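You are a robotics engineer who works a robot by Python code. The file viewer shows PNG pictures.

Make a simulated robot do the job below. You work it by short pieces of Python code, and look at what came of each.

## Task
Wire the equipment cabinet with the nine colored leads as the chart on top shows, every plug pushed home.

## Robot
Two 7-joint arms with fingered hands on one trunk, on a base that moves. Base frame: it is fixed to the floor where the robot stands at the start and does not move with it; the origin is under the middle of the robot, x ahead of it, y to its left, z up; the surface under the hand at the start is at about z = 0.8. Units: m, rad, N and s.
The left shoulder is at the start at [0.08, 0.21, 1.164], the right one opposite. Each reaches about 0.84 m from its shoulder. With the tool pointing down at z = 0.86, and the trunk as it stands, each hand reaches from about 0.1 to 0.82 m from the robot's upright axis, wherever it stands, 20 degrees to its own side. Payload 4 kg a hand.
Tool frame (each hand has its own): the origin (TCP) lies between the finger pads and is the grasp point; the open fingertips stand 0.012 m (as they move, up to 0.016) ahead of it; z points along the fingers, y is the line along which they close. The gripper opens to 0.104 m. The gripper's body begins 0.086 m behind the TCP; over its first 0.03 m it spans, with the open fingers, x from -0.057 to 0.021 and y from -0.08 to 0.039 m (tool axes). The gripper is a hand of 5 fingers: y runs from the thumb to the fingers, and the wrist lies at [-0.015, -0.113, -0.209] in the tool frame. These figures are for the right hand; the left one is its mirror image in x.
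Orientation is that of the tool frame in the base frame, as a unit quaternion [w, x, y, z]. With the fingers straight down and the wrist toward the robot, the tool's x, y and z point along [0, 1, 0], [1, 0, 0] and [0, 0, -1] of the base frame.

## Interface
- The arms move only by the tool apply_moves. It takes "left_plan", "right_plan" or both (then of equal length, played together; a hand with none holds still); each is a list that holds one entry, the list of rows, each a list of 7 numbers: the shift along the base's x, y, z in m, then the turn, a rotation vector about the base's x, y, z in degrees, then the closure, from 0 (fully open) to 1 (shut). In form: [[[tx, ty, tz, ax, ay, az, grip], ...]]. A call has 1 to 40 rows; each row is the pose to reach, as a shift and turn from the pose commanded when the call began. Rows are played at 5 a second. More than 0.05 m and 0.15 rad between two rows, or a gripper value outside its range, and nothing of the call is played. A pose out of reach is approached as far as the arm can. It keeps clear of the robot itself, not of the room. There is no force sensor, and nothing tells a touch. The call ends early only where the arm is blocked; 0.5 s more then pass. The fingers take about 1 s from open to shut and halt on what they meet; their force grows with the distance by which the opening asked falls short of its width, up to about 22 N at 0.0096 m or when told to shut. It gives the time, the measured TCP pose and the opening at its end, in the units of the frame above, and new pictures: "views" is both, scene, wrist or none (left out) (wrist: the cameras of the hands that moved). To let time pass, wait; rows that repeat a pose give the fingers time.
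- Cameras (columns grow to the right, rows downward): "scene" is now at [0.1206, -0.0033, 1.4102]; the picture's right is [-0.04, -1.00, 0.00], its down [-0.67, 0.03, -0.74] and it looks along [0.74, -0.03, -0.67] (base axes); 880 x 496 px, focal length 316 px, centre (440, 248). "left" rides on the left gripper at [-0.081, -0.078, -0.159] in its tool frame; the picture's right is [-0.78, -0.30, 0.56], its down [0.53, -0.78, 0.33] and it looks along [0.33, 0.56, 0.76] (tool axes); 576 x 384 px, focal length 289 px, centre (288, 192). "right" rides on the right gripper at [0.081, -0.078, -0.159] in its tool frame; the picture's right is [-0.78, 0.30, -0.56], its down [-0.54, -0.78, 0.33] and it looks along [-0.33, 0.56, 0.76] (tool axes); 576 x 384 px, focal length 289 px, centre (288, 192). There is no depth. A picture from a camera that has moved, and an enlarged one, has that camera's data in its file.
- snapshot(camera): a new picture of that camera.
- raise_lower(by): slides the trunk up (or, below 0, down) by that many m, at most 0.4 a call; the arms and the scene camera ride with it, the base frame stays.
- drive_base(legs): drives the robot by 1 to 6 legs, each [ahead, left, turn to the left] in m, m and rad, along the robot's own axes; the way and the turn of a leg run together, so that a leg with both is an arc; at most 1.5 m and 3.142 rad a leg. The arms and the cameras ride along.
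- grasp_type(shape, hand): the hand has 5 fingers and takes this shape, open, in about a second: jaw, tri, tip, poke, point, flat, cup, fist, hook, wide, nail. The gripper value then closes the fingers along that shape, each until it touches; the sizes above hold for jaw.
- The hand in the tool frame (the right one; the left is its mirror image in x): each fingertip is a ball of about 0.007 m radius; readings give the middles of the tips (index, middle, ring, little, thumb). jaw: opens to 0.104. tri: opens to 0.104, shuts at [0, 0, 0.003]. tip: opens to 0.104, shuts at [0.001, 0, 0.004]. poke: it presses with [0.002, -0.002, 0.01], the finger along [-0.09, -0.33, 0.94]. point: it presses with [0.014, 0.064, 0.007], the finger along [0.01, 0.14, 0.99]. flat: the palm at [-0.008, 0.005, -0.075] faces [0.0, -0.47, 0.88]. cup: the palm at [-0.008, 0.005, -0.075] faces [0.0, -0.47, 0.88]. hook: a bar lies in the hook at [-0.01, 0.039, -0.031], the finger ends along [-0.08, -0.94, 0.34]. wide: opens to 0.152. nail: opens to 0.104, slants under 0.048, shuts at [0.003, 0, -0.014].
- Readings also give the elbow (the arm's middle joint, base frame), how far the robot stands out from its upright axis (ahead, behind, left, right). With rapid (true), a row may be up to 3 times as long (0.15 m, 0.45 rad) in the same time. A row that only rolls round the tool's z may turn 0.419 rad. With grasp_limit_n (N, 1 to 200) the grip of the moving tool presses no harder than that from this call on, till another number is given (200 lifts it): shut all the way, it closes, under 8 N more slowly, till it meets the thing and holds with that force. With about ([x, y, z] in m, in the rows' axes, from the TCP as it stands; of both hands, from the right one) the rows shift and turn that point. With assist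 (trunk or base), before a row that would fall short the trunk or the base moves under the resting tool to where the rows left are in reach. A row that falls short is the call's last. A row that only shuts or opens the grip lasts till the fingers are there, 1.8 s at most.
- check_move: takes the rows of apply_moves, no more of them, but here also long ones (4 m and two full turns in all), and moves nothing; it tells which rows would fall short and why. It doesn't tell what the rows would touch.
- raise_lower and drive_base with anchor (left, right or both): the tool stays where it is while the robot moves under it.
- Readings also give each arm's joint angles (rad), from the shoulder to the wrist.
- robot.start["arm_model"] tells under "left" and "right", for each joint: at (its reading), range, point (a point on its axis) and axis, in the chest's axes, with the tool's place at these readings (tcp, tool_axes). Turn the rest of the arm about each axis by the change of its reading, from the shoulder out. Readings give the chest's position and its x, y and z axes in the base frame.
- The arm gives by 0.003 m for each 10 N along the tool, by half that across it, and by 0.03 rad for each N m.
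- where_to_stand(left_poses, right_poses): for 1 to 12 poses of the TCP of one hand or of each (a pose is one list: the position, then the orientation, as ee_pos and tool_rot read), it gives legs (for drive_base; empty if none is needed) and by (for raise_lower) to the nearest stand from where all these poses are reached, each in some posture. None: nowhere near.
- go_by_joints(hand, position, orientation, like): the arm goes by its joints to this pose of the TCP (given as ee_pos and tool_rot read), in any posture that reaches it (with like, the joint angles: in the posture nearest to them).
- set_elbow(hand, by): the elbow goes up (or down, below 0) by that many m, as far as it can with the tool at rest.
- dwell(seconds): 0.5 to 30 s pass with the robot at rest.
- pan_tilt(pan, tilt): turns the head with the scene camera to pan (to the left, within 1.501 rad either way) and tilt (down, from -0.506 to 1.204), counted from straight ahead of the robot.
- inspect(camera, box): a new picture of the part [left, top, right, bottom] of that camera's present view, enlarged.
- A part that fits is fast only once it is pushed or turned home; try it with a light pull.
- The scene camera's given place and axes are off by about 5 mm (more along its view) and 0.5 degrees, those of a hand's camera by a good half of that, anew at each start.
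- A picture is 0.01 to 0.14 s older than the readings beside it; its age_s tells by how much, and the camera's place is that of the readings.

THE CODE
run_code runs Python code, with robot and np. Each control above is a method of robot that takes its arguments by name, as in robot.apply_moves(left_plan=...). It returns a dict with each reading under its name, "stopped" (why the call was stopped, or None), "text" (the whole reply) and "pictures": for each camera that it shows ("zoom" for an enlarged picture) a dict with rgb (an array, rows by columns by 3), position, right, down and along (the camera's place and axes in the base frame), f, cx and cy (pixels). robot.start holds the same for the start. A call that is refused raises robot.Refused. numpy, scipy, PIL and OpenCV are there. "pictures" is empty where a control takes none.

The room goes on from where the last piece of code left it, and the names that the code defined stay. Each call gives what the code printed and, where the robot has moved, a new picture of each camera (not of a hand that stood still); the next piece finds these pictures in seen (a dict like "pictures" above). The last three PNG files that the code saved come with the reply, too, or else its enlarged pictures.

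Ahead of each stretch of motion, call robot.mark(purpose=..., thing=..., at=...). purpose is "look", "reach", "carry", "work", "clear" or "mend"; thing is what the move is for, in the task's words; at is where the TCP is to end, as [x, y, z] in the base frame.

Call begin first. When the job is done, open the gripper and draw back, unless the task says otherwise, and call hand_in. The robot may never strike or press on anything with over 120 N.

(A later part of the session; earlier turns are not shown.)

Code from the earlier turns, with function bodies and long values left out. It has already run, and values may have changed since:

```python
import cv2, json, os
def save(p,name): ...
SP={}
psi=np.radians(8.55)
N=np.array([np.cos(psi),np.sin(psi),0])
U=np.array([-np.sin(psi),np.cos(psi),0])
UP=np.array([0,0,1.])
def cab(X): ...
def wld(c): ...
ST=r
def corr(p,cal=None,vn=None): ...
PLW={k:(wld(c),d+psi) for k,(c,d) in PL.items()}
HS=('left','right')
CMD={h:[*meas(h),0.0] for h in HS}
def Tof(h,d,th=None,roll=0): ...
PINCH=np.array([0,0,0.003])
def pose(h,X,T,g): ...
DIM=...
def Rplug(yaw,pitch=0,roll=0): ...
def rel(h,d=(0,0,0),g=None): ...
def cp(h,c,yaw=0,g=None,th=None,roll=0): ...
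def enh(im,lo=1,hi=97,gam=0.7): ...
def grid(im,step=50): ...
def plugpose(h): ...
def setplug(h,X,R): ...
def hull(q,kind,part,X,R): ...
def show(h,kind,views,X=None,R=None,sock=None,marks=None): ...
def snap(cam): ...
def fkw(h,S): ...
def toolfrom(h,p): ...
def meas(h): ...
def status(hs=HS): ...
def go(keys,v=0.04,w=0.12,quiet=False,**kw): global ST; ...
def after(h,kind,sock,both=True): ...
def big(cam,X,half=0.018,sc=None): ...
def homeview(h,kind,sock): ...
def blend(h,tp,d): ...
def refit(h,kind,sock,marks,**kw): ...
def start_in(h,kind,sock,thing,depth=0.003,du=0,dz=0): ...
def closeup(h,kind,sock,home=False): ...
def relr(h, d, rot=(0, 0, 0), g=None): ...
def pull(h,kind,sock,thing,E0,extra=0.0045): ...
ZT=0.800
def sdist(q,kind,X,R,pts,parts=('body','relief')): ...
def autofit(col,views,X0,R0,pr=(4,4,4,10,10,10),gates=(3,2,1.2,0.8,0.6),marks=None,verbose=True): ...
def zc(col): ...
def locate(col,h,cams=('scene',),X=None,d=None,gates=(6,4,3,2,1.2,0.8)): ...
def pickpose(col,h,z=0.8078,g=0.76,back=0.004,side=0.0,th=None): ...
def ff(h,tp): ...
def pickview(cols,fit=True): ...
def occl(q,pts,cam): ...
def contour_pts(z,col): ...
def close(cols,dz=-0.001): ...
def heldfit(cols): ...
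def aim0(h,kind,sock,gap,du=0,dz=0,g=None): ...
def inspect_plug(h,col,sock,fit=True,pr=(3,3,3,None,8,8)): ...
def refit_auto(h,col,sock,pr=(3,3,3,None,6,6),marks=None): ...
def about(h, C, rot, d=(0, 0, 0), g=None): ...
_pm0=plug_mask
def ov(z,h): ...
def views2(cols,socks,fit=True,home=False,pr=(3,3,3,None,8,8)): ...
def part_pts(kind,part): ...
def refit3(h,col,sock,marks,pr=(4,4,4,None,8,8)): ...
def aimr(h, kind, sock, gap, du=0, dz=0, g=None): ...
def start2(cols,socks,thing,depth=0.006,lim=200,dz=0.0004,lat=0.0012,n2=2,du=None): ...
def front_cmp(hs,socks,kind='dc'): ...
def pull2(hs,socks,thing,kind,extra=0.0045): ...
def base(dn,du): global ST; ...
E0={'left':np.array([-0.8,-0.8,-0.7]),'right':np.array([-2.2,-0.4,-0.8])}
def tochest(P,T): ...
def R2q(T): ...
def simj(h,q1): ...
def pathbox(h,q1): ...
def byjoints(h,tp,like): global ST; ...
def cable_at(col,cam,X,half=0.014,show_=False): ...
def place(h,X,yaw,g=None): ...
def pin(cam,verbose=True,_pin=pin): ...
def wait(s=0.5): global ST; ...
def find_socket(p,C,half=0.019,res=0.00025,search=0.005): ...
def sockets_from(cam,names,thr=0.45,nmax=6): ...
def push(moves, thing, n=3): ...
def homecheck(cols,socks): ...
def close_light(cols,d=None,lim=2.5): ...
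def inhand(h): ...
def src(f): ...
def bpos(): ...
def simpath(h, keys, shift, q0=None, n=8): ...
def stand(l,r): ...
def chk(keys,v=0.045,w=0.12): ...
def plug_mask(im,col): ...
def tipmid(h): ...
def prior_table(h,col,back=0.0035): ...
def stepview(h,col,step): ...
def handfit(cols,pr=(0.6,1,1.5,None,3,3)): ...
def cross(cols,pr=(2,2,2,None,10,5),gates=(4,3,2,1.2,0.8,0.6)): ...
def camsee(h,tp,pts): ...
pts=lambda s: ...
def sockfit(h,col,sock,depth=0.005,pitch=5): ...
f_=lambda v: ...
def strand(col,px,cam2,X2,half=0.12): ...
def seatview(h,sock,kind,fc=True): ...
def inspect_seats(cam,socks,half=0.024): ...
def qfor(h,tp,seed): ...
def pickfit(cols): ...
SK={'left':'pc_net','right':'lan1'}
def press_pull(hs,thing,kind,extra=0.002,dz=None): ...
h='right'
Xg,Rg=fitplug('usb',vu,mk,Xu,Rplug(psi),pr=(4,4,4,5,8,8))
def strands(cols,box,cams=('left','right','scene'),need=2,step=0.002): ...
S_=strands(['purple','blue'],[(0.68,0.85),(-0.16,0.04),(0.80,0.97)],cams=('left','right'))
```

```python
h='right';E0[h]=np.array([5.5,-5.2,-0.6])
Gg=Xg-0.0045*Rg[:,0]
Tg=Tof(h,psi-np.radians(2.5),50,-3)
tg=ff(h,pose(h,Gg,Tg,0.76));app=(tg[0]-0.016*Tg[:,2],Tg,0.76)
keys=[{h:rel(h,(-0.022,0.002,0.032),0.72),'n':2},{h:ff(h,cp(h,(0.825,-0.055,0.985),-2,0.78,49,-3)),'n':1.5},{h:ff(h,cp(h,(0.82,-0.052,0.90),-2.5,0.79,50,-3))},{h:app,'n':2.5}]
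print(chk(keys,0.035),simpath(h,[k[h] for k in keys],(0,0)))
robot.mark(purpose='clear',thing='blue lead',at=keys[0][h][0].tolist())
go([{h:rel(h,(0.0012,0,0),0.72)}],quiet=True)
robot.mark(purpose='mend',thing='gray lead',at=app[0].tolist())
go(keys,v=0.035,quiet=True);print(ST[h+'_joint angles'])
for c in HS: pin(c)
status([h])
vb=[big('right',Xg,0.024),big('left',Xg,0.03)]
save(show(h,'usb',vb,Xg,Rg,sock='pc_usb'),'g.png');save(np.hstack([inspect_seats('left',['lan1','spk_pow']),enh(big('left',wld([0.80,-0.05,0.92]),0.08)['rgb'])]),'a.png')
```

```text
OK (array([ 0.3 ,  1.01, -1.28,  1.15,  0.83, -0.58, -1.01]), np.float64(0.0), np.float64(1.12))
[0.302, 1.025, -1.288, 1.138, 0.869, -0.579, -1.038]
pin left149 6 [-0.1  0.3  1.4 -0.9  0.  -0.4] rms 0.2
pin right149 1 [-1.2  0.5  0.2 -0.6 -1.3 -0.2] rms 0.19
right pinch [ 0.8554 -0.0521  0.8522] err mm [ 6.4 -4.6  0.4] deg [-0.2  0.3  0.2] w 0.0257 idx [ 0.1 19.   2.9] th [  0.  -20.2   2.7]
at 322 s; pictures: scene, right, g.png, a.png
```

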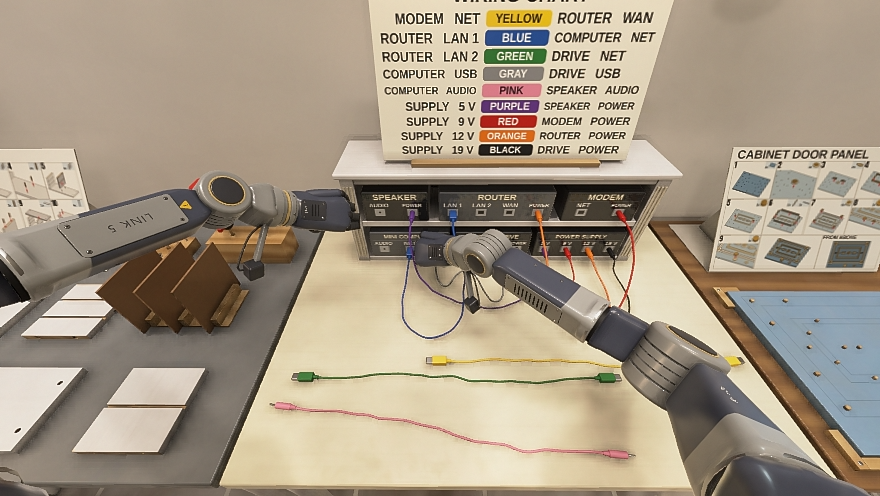

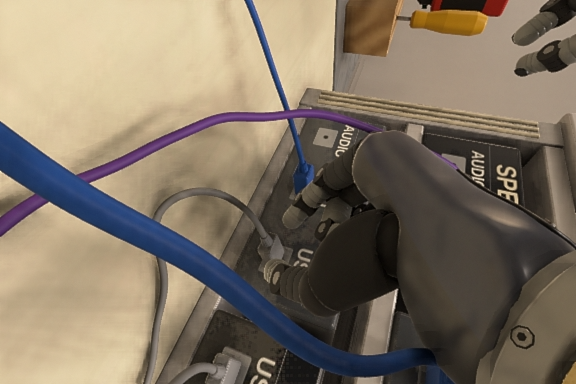

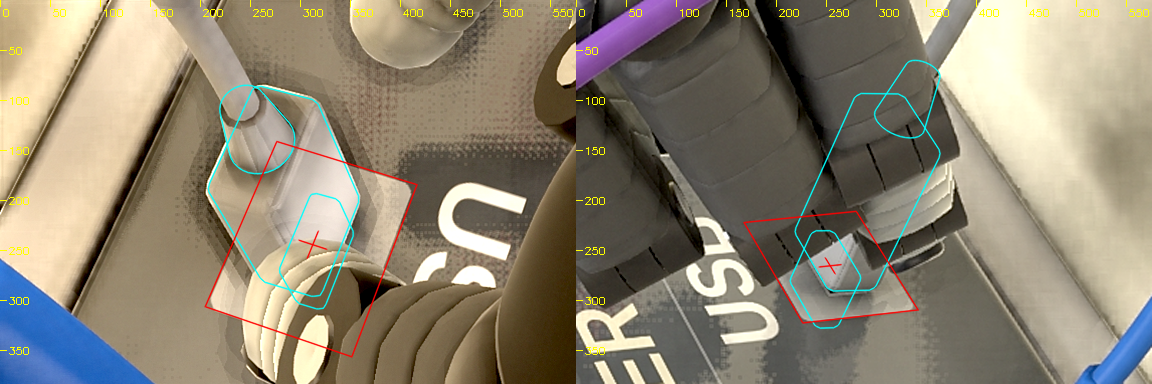

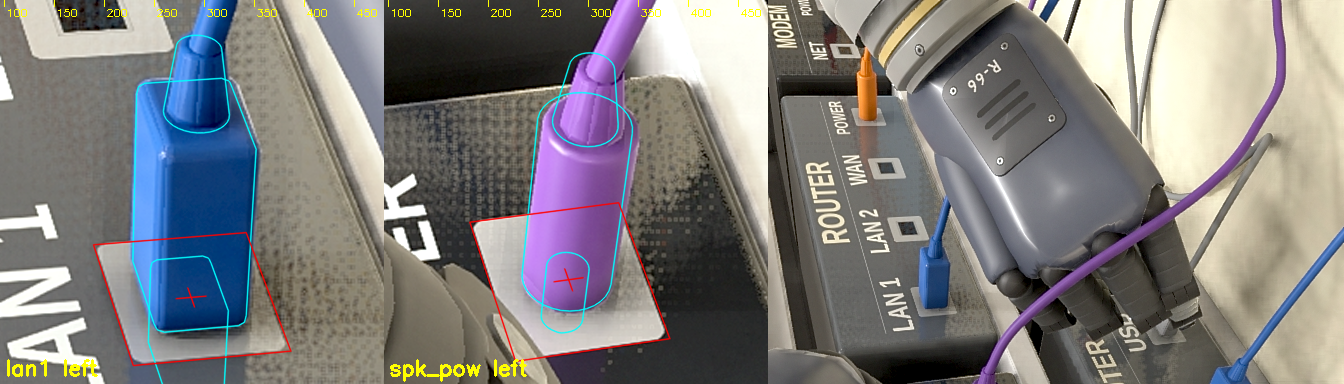

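```python
E0[h]=np.array([6.2,-4.7,0.2])
tg=ff(h,pose(h,Gg+0.0003*UP+0.0005*U,Tg,0.78));T2=Tof(h,psi-np.radians(2.0),46,-2.5)
def pz(d,T): return (tg[0]+Tg@PINCH+wld(np.array(d))-T@PINCH,T,1.0)
keys=[{h:tg,'n':2},{h:(tg[0],tg[1],1.0),'n':1}]
robot.mark(purpose='mend',thing='gray lead',at=tg[0].tolist())
go(keys,quiet=True,grasp_limit_n=200);status([h])
keys=[{h:pz((0.002,-0.0004,0.0018),T2),'n':1},{h:pz((0.0105,-0.0035,0.0016),T2),'n':2}]
robot.mark(purpose='work',thing='gray lead',at=keys[-1][h][0].tolist())
go(keys,quiet=True)
for c in HS: pin(c,False)
status([h]);SK={h:'pc_usb'};save(seatview(h,'pc_usb','usb'),'g.png')
```

```text
right pinch [ 0.8681 -0.0532  0.8414] err mm [ 7.7 -4.7  0.4] deg [-0.1  0.3  0.1] w 0.0124 idx [ 0.9 11.3  2.5] th [ -0.1 -13.    2.1]
right pinch [ 0.8705 -0.054   0.8412] err mm [-0.4 -2.  -1.4] deg [0.  0.7 0.1] w 0.0124 idx [ 1.8 10.4  4.7] th [  2.4 -12.7   2.2]
at 325 s; pictures: scene, right, g.png
```

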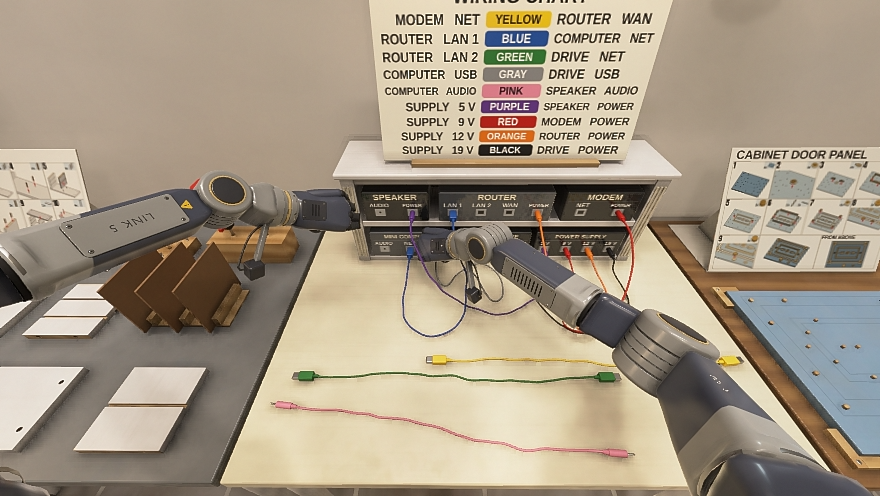

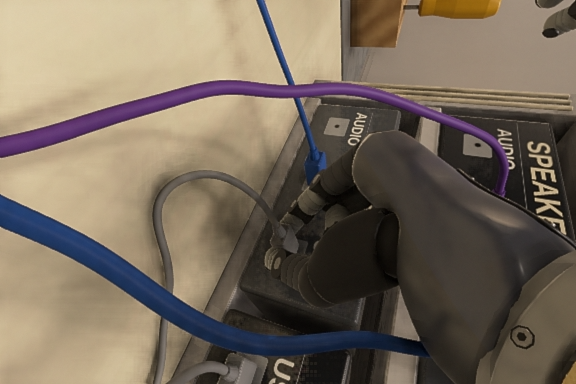

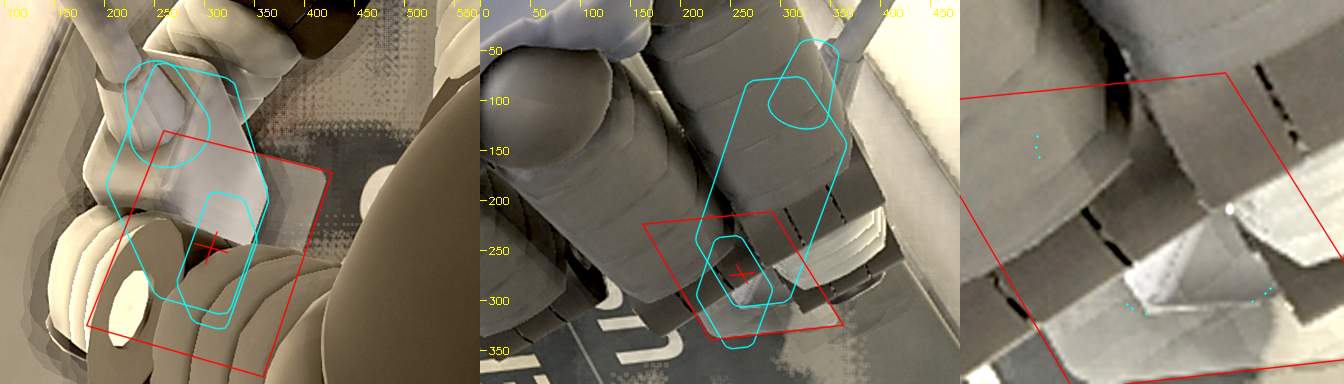

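```python
go([{h:rel(h,(-0.002,0.0004,0.0018)),'n':1},{h:rel(h,(0.0,0.0,0.0032)),'n':2}],quiet=True)
for c in HS: pin(c,False)
status([h]);save(seatview(h,'pc_usb','usb'),'g.png')
```

```text
right pinch [ 0.8703 -0.0545  0.8432] err mm [-0.6 -2.5 -2.6] deg [-0.1  0.9  0.3] w 0.0124 idx [ 0.7 11.5  3.2] th [  2.4 -12.7   2.2]
at 326 s; pictures: scene, g.png
```

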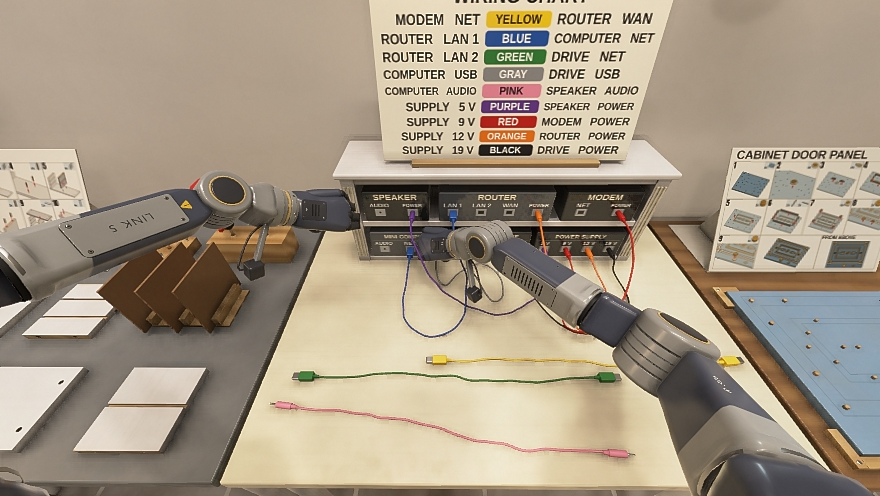

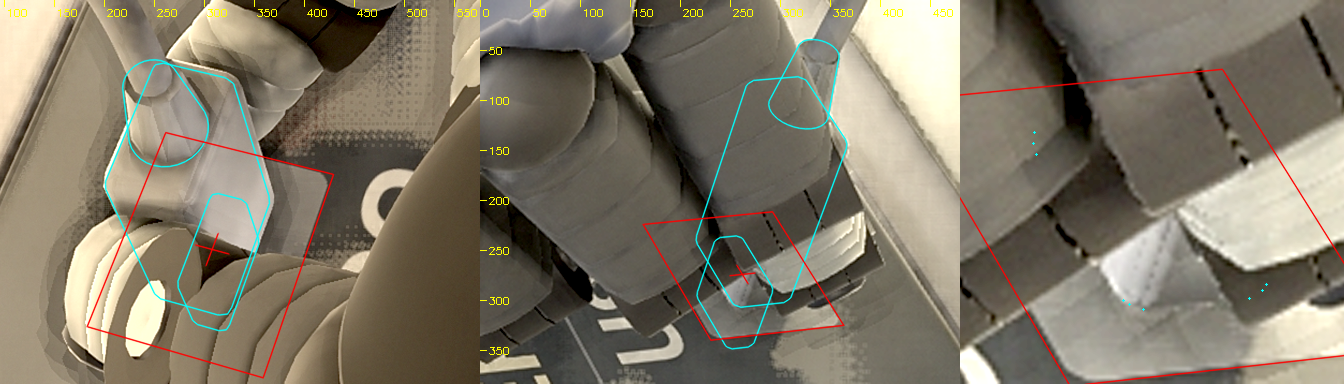

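```python
e=cab(meas(h)[0]-CMD[h][0])-E0[h]*1e-3
k={h:rel(h,(e[0]-0.0045,e[1],e[2]*0.7)),'n':3}
robot.mark(purpose='work',thing='gray lead',at=k[h][0].tolist());go([k],quiet=True)
for c in HS: pin(c,False)
status([h]);save(seatview(h,'pc_usb','usb'),'g.png')
```

```text
right pinch [ 0.8676 -0.0557  0.8423] err mm [ 7.9 -5.9 -1.5] deg [ 0.1  0.4 -0.1] w 0.012 idx [ 0.8 11.7  4. ] th [ -0.5 -13.1   1.7]
at 327 s; pictures: scene, g.png
```

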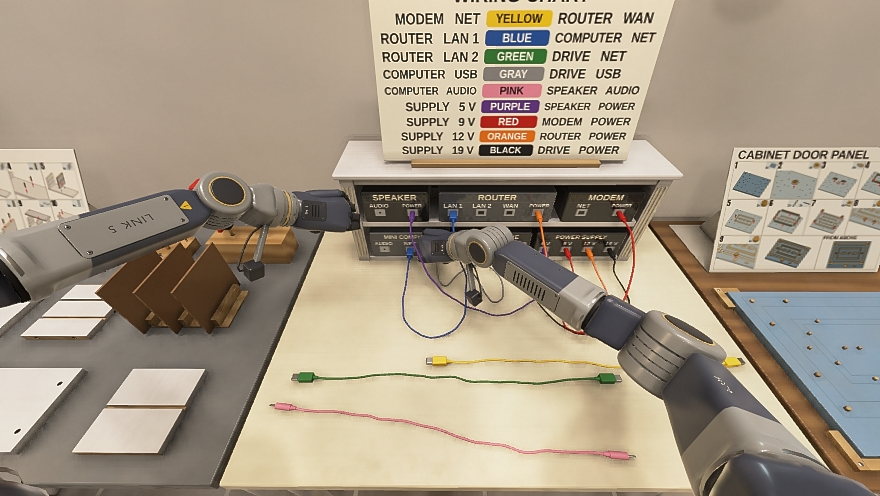

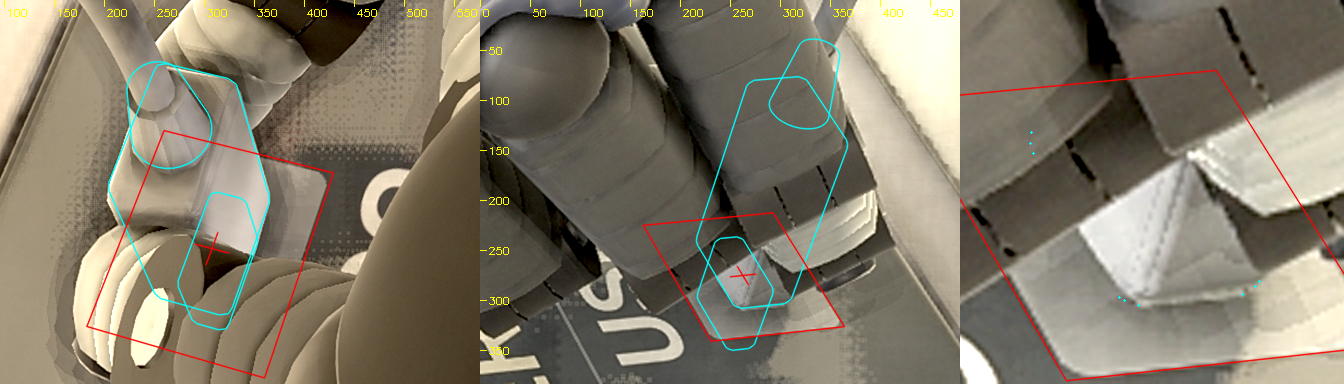

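```python
keys=[{h:(CMD[h][0]-0.02*CMD[h][1][:,2],CMD[h][1],0.76),'n':1.5},{h:ff(h,cp(h,(0.822,-0.052,0.90),-2.5,0.78,48,-3)),'n':1.5},{h:ff(h,cp(h,(0.80,-0.056,0.99),0,0.78,48,0))}]
robot.mark(purpose='clear',thing='gray lead',at=keys[-1][h][0].tolist())
go([{h:rel(h,(0.0012,0.0005,-0.0005),0.75)}],quiet=True)
go(keys,v=0.04,quiet=True)
for c in HS: pin(c,False)
save(np.hstack([inspect_seats('left',['pc_usb','pc_net','spk_pow']),inspect_seats('right',['pc_usb'])]),'a.png')
pin('scene');b_=[locate('pink',h_,gates=(10,6,4,3,2,1.2,0.8)) for h_ in HS]
GC={'left':[cable_at('green','scene',wld([0.57,u_,0]),half=0.01) for u_ in(0.14,0.125,0.11,0.09)],'right':[cable_at('green','scene',wld([0.565,u_,0]),half=0.01) for u_ in(-0.33,-0.315,-0.30,-0.28)]}
save(np.hstack([x[:,48:528] for x in b_]+[inspect_seats('left',['lan1'])]),'g.png')
b=bpos()
for bn in(-0.02,0.01,0.04):
    for h_ in HS: print(bn,h_,simpath(h_,[pickpose('pink',h_)],(bn-b[0],-0.07-b[1]),q0=np.array([0.6,1.3,-2.05,1.8,0.3,-1.7,1.0]) if h_=='left' else None))
print([ST[h_+'_joint angles'] for h_ in HS])
```

```text
pin scene155 5 [ 0.1 -0.1  0.3 -0.1  0.1  0.4] rms 0.19
pink left [0.5147 0.2164 0.8049] yaw 83.6 [206]
pink right [ 0.4425 -0.3532  0.8049] yaw -94.5 [201]
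green scene cord at [0.5675 0.14   0.802 ] yaw 90.9
green scene cord at [0.5677 0.125  0.802 ] yaw 91.1
green scene cord at [0.5684 0.1099 0.802 ] yaw 93.9
green scene cord at [0.57  0.09  0.802] yaw 97.3
green scene cord at [ 0.5681 -0.3298  0.802 ] yaw 93.0
green scene cord at [ 0.5673 -0.3149  0.802 ] yaw 93.5
green scene cord at [ 0.5658 -0.2999  0.802 ] yaw 97.7
green scene cord at [ 0.5629 -0.2803  0.802 ] yaw 97.9
-0.02 left (array([ 0.6 ,  1.29, -2.07,  1.59,  0.25, -1.52,  0.99]), np.float64(0.0), np.float64(0.49))
-0.02 right (array([ 0.93,  0.43, -1.55,  1.74, -0.6 , -1.67,  0.33]), np.float64(0.0), np.float64(0.34))
0.01 left (array([ 0.64,  1.28, -2.11,  1.69,  0.23, -1.59,  1.04]), np.float64(0.0), np.float64(0.42))
0.01 right (array([ 1.11,  0.42, -1.77,  1.83, -0.62, -1.71,  0.36]), np.float64(0.0), np.float64(0.3))
0.04 left (array([ 0.67,  1.27, -2.16,  1.79,  0.2 , -1.66,  1.08]), np.float64(0.0), np.float64(0.35))
0.04 right (array([ 1.24,  0.48, -1.98,  1.92, -0.6 , -1.78,  0.44]), np.float64(0.0), np.float64(0.23))
[[0.92, 1.726, -1.826, 1.407, -0.674, 0.503, 1.243], [0.428, 1.204, -1.206, 1.503, 0.983, -0.894, -0.867]]
at 330 s; pictures: scene, right, a.png, g.png
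```

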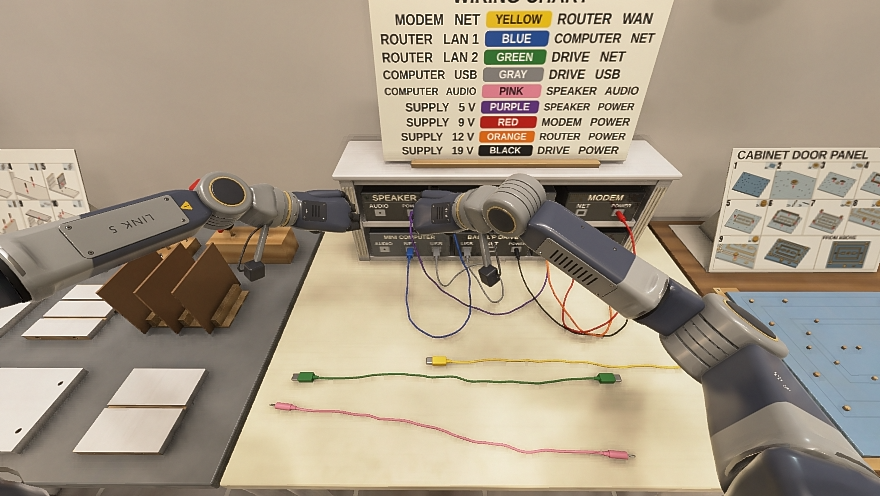

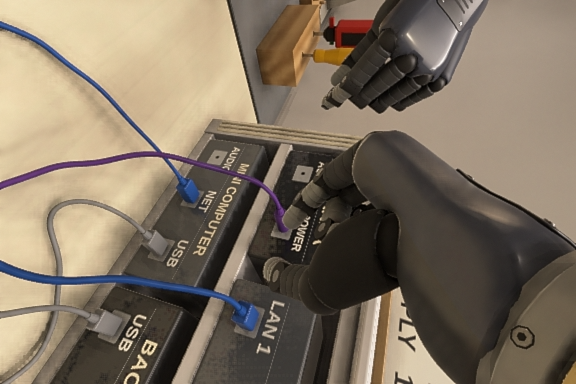

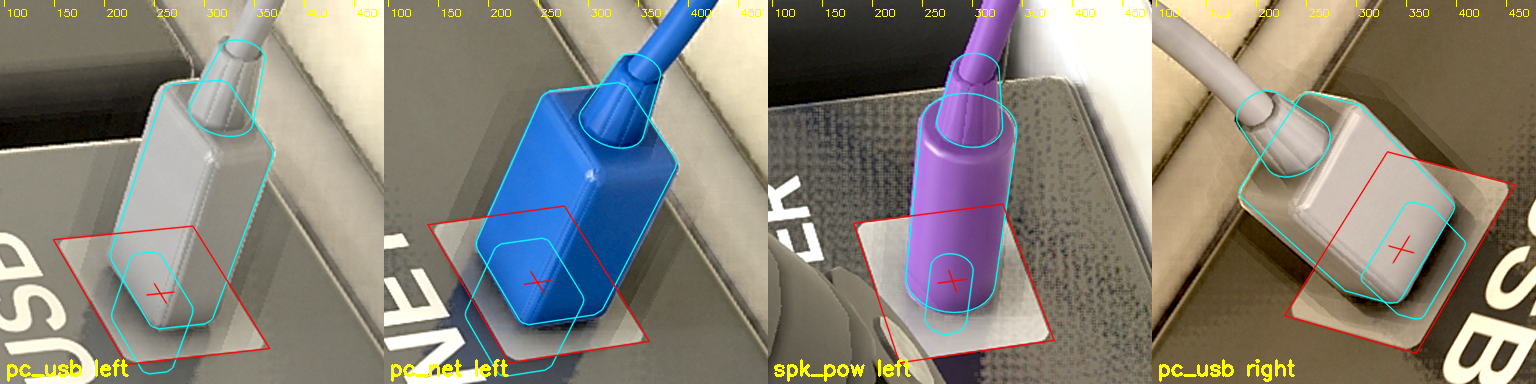

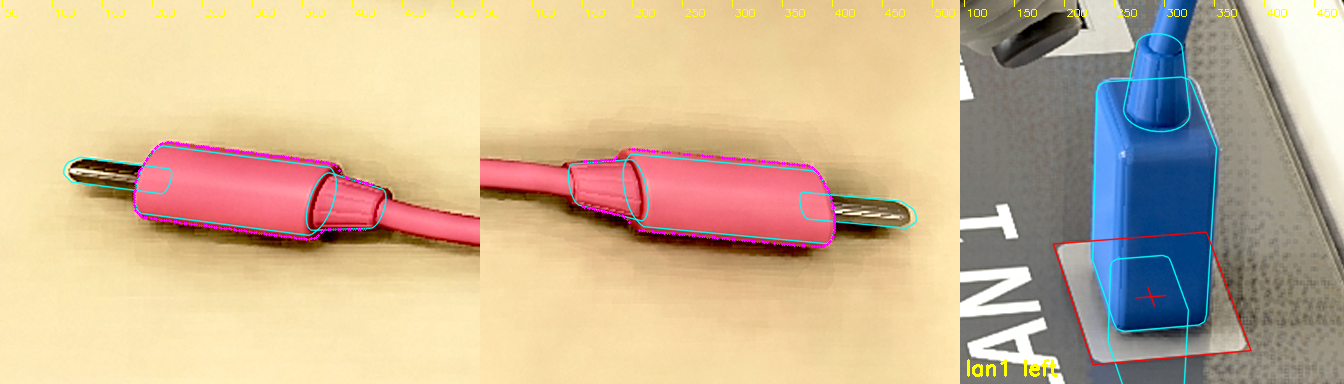

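```python
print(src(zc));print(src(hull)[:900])
zs=[big('scene',PLW['pink',h_][0],0.022) for h_ in HS]
for w in(0.0100,0.0105,0.011,0.0115,0.012):
  for L in(0.0275,0.028):
    DIM['audio']['w']=w;DIM['audio']['L']=L;r=[]
    for h_,z in zip(HS,zs):
        X,d=PLW['pink',h_];X=X.copy();X[2]=ZT+w/2
        X,R,m=autofit('pink',[z],X,Rplug(d),pr=(5,5,0.1,0.1,0.1,5),gates=(2,1.2),verbose=False);q=corr(z);s=q['f']/((X-q['position'])@q['along'])*1e-3
        dd=sdist(q,'audio',X,R,m[0]['body'])/s;r.append((dd.mean().round(2),np.sqrt((dd**2).mean()).round(2)))
    print(w,L,r)
save(np.hstack([grid(enh(z['rgb'])) for z in zs]),'g.png')
```

```text
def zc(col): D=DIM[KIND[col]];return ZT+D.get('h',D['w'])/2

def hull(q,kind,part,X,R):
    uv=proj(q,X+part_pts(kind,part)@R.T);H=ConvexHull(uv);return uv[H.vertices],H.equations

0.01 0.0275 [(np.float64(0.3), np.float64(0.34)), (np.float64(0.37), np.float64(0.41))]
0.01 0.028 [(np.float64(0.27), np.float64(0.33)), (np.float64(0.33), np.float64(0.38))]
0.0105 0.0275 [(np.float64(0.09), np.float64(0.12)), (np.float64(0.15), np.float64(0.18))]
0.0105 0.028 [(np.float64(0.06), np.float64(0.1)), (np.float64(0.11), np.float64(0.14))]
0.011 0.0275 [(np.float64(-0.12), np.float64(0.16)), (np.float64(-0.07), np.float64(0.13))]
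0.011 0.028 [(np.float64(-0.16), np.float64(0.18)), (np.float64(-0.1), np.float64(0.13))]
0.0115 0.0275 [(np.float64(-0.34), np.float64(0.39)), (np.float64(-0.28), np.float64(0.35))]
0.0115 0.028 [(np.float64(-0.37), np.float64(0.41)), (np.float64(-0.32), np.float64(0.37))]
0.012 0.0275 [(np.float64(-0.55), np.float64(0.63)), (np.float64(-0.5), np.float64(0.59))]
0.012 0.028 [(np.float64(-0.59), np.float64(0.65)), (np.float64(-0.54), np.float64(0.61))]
at 330 s; pictures: g.png
```

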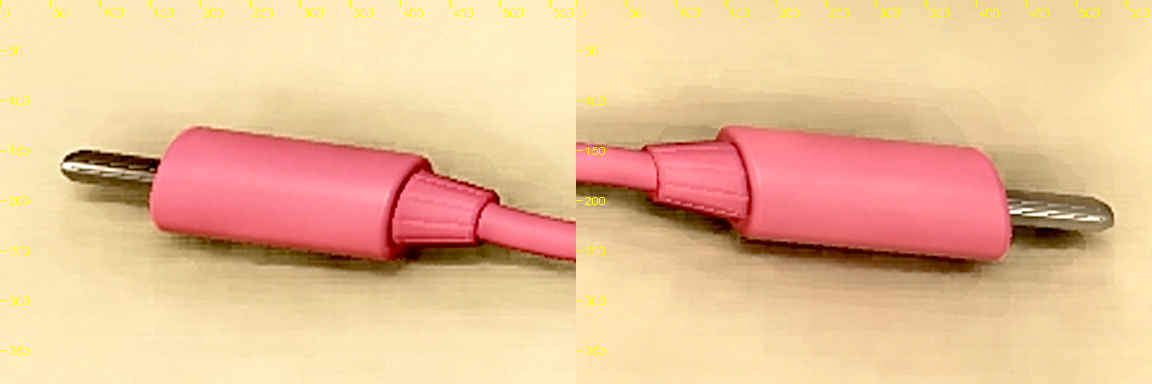

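```python
DIM['audio']['w']=0.0107;DIM['audio']['L']=0.028
b_=[locate('pink',h_) for h_ in HS]
robot.mark(purpose='reach',thing='pink lead',at=pickpose('pink','left')[0].tolist())
b=bpos();base(0.02-b[0],-0.07-b[1])
E0['left']=np.array([0.0,0,-0.5]);E0['right']=np.array([4.5,-4.5,-0.3])
hl=ff('left',blend('left',pickpose('pink','left',g=0.82),(0,0,0.03)));hr=ff('right',blend('right',pickpose('pink','right',g=0.82),(0,0,0.03)))
for th in(50,57,64):
  for z in(0.875,0.90,0.93):
    print(th,z,[chk([{'left':cp('left',(n_,u_,z),yaw,0.8,th)},{'left':hl}])[:2] for yaw,(n_,u_) in((10,(0.59,0.17)),(20,(0.59,0.17)),(30,(0.59,0.17)),(40,(0.58,0.18)),(15,(0.56,0.19)),(30,(0.56,0.19)),(45,(0.56,0.19)))])
print(chk([{'right':cp('right',(0.54,-0.21,0.91),-40,0.8,49)},{'right':hr}]))
save(np.zeros((2,2,3),np.uint8),'g.png')
```

```text
pink left [0.5145 0.2157 0.8053] yaw 83.5 [210]
pink right [ 0.4424 -0.3524  0.8054] yaw -94.4 [227]
base [ 0.0224 -0.0678  0.    ] 0.74
50 0.875 ['OK', 'le', 'le', 'le', 'OK', 'le', 'le']
50 0.9 ['le', 'le', 'le', 'le', 'le', 'le', 'le']
50 0.93 ['le', 'le', 'le', 'le', 'le', 'le', 'le']
57 0.875 ['OK', 'OK', 'le', 'le', 'OK', 'le', 'le']
57 0.9 ['OK', 'le', 'le', 'le', 'OK', 'le', 'le']
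57 0.93 ['OK', 'le', 'le', 'le', 'OK', 'le', 'le']
64 0.875 ['OK', 'OK', 'OK', 'le', 'OK', 'le', 'le']
64 0.9 ['OK', 'OK', 'OK', 'le', 'OK', 'le', 'le']
64 0.93 ['OK', 'le', 'le', 'le', 'OK', 'le', 'le']
OK
at 333 s; pictures: scene, right, left
```

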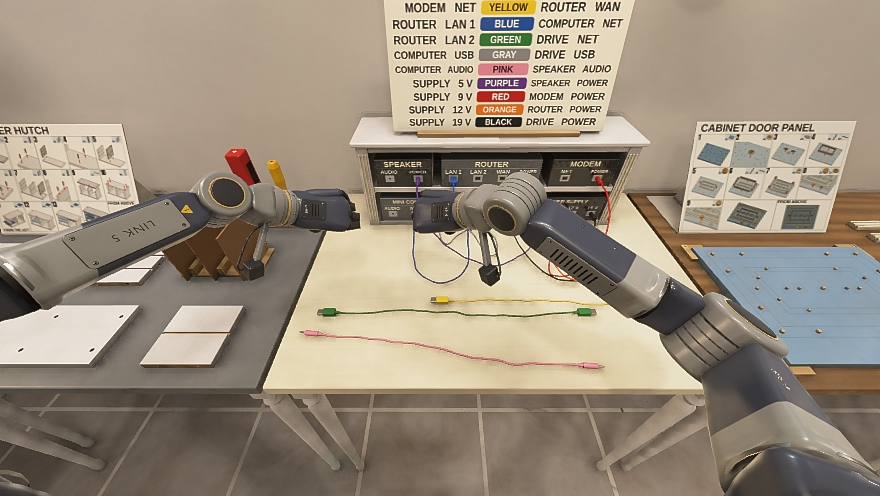

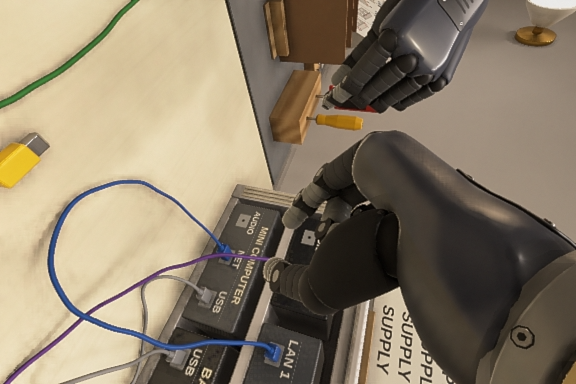

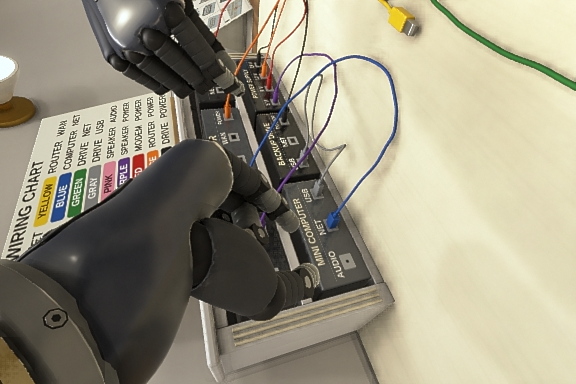

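```python
keys=[{'left':cp('left',(0.572,0.18,0.885),12,0.80,57),'right':cp('right',(0.55,-0.19,0.915),-32,0.8,49)},{'left':hl,'right':hr}]
robot.mark(purpose='reach',thing='pink lead',at=hl[0].tolist())
go(keys,v=0.045,quiet=True,grasp_limit_n=4);print([ST[h_+'_joint angles'] for h_ in HS])
for c in HS: pin(c)
status()
a=[locate('pink',h_,(h_,)) for h_ in HS];save(np.hstack(a),'g.png')
for u_ in(0.14,0.125,0.11): cable_at('green','left',wld([0.57,u_,0]),half=0.01)
for u_ in(-0.33,-0.315,-0.30): cable_at('green','right',wld([0.565,u_,0]),half=0.01)
```

```text
[[0.742, 1.196, -1.974, 1.817, 0.124, -1.689, 0.86], [1.115, 0.291, -1.653, 1.948, -0.73, -1.709, 0.164]]
pin left157 no sockets
pin right157 3 [-0.6  0.2  0.2 -0.7 -1.2 -0.8] rms 0.14
left pinch [0.514  0.2116 0.8357] err mm [-0.1 -0.2 -2.6] deg [-0.1  0.1 -0.1] w 0.0199 idx [ 0.2 17.2  4. ] th [  0.5 -18.    3.3]
right pinch [ 0.4446 -0.3481  0.8369] err mm [ 6.4 -4.3 -1.2] deg [ 0.6  0.3 -0.2] w 0.0188 idx [ 0.1 17.   4. ] th [  0.2 -17.9   2.9]
pink left [0.5144 0.2143 0.8052] yaw 82.8 [113]
pink right [ 0.4424 -0.3528  0.8053] yaw -93.7 [103]
green left cord at [0.5678 0.1402 0.802 ] yaw 85.3
green left cord at [0.5669 0.1251 0.802 ] yaw 88.0
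green left cord at [0.5672 0.1098 0.802 ] yaw 93.3
green right cord at [ 0.5689 -0.3294  0.802 ] yaw 98.6
green right cord at [ 0.567  -0.3148  0.802 ] yaw 96.7
green right cord at [ 0.5651 -0.3     0.802 ] yaw 98.6
at 337 s; pictures: scene, right, left, g.png
```

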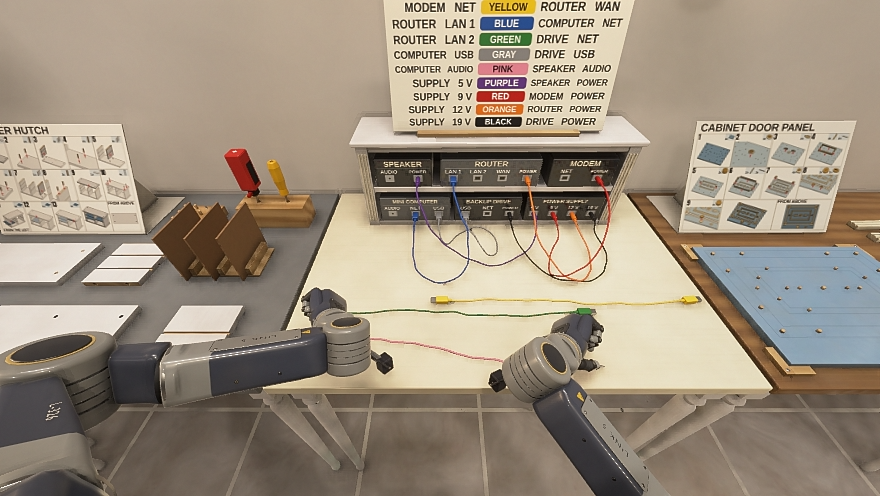

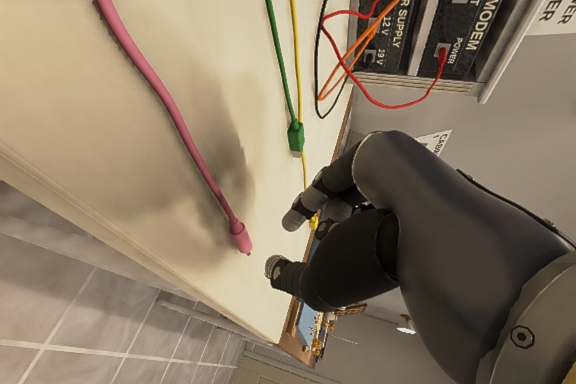

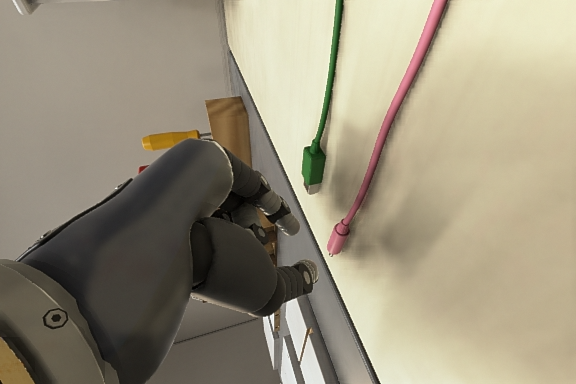

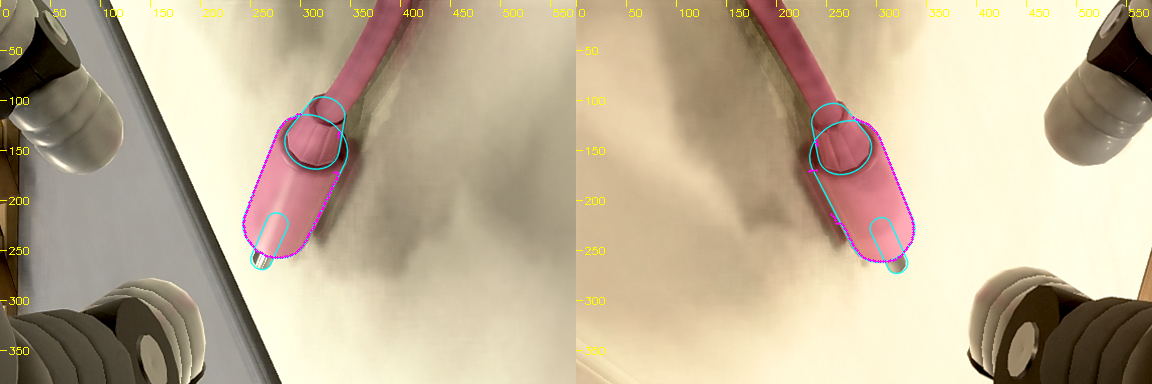

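```python
E0['left']=np.array([0,-0.2,-1.8]);E0['right']=np.array([5.6,-4.4,-0.8])
pl=ff('left',pickpose('pink','left',z=0.8074,g=0.82,back=0.005,side=0.0005));pr=ff('right',pickpose('pink','right',z=0.8074,g=0.82,back=0.005,side=0.0))
robot.mark(purpose='reach',thing='pink lead',at=pl[0].tolist())
go([{'left':blend('left',pl,(0,0,0.010)),'right':blend('right',pr,(0,0,0.010)),'n':2},{'left':pl,'right':pr,'n':2}],quiet=True)
pin('right');status();CO={'left':'pink','right':'pink'};pickfit(CO)
```

```text
pin right158 3 [-0.3 -0.1 -0.   0.  -0.3 -0.9] rms 0.17
left pinch [0.5133 0.2105 0.8092] err mm [-1.  1.  0.] deg [ 0.  -0.1 -0.1] w 0.0199 idx [ 0.2 17.2  4. ] th [  1.3 -17.5   3.1]
right pinch [ 0.4435 -0.3488  0.8079] err mm [ 6.4 -5.5 -0.3] deg [ 0.5  0.2 -0.5] w 0.0188 idx [ 0.1 15.9  4.3] th [  0.2 -17.9   2.9]
pink fit [ 1.5  0.9  1.2 -0.   0.   0.1] n [70] sd [1.3 0.7 0.4 0.3 0.3 1.1]
left plug-pinch [ 5.4  0.2 -2.8] [82.9 -0.  -0. ]
pink fit [-2.2 -3.4  1.4  0.   0.1 -2.4] n [44] sd [1.3 0.7 0.4 0.3 0.3 1.3]
right plug-pinch [ 2.  -4.1 -1.2] [-96.   -0.1   0. ]
at 338 s; pictures: scene, right, left, g.png
```

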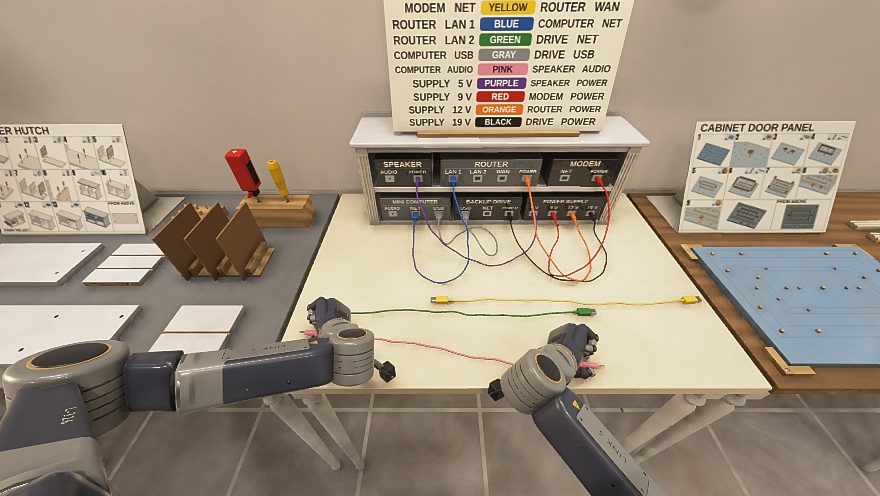

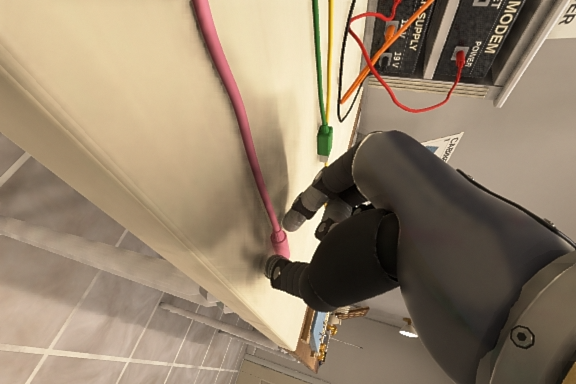

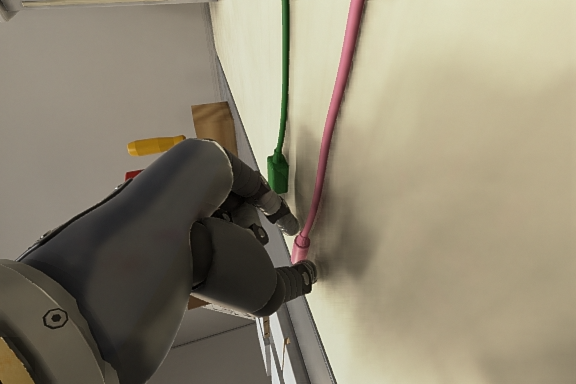

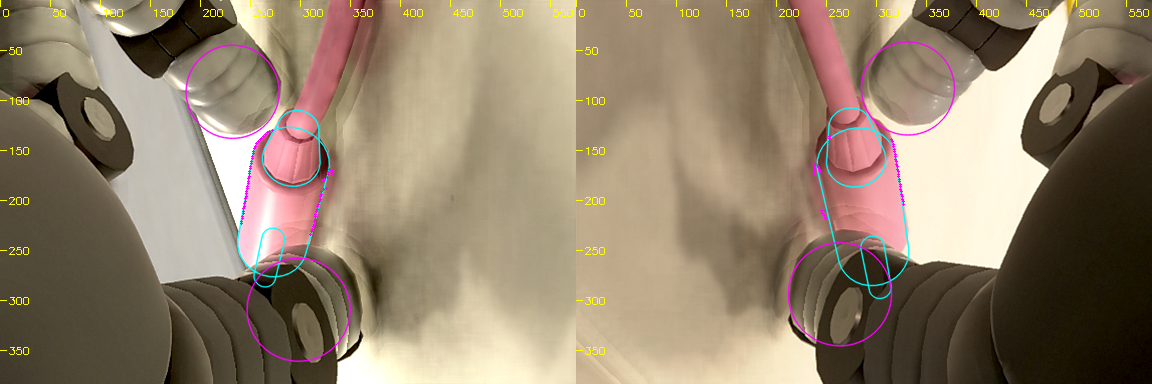

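```python
PLW['pink','right']=(wld([0.4424,-0.3528,0.8053]),psi-np.radians(94))
robot.mark(purpose='reach',thing='pink lead',at=CMD['left'][0].tolist())
close_light(CO,{'left':(0,0,0.0005),'right':(0,0.0005,0.0)},lim=4)
for h_ in HS: inhand(h_)
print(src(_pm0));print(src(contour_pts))
zz=[big(h_,plugpose(h_)[0],0.022) for h_ in HS];o=[]
for z in zz:
    im=z['rgb'].copy();m=plug_mask(im,'pink');cs=cv2.findContours(m.astype(np.uint8),cv2.RETR_LIST,cv2.CHAIN_APPROX_NONE)[0];cv2.drawContours(im,cs,-1,(0,255,0),1);o.append(grid(im))
    print(cv2.cvtColor(z['rgb'],cv2.COLOR_RGB2HSV)[165,216:372:6].T)
save(np.hstack(o),'a.png')
```

```text
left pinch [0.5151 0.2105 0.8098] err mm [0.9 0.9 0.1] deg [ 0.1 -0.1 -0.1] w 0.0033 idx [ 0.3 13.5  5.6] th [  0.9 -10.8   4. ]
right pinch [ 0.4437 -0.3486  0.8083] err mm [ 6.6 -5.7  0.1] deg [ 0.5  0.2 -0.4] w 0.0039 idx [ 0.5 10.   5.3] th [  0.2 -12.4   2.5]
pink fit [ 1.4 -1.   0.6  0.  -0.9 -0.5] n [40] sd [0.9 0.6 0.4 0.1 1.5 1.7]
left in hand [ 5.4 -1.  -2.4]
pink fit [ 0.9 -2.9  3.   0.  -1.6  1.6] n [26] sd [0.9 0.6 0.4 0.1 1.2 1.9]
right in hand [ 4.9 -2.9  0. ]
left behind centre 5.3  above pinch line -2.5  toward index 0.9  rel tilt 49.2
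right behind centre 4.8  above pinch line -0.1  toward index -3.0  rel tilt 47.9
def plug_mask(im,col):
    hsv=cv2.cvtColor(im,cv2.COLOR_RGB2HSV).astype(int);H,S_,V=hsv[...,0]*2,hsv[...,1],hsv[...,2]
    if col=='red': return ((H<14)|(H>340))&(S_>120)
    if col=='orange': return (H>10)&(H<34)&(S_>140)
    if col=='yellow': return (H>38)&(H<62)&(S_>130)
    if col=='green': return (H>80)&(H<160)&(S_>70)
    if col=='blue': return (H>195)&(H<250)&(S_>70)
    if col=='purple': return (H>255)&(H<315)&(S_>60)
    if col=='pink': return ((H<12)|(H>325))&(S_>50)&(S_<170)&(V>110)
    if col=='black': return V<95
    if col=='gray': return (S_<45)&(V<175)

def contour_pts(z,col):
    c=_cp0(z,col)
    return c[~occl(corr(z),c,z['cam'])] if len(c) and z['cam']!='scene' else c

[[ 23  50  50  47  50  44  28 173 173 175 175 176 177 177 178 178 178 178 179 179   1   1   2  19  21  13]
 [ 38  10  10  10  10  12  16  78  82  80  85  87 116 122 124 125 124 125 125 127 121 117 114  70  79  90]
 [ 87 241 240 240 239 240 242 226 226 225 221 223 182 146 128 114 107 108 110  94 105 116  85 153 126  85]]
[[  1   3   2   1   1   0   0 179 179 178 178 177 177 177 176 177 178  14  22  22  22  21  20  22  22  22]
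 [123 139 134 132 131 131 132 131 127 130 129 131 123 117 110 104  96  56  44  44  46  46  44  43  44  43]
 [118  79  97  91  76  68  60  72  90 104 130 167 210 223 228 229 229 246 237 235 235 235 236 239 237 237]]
at 339 s; pictures: scene, right, left, g.png, a.png
```

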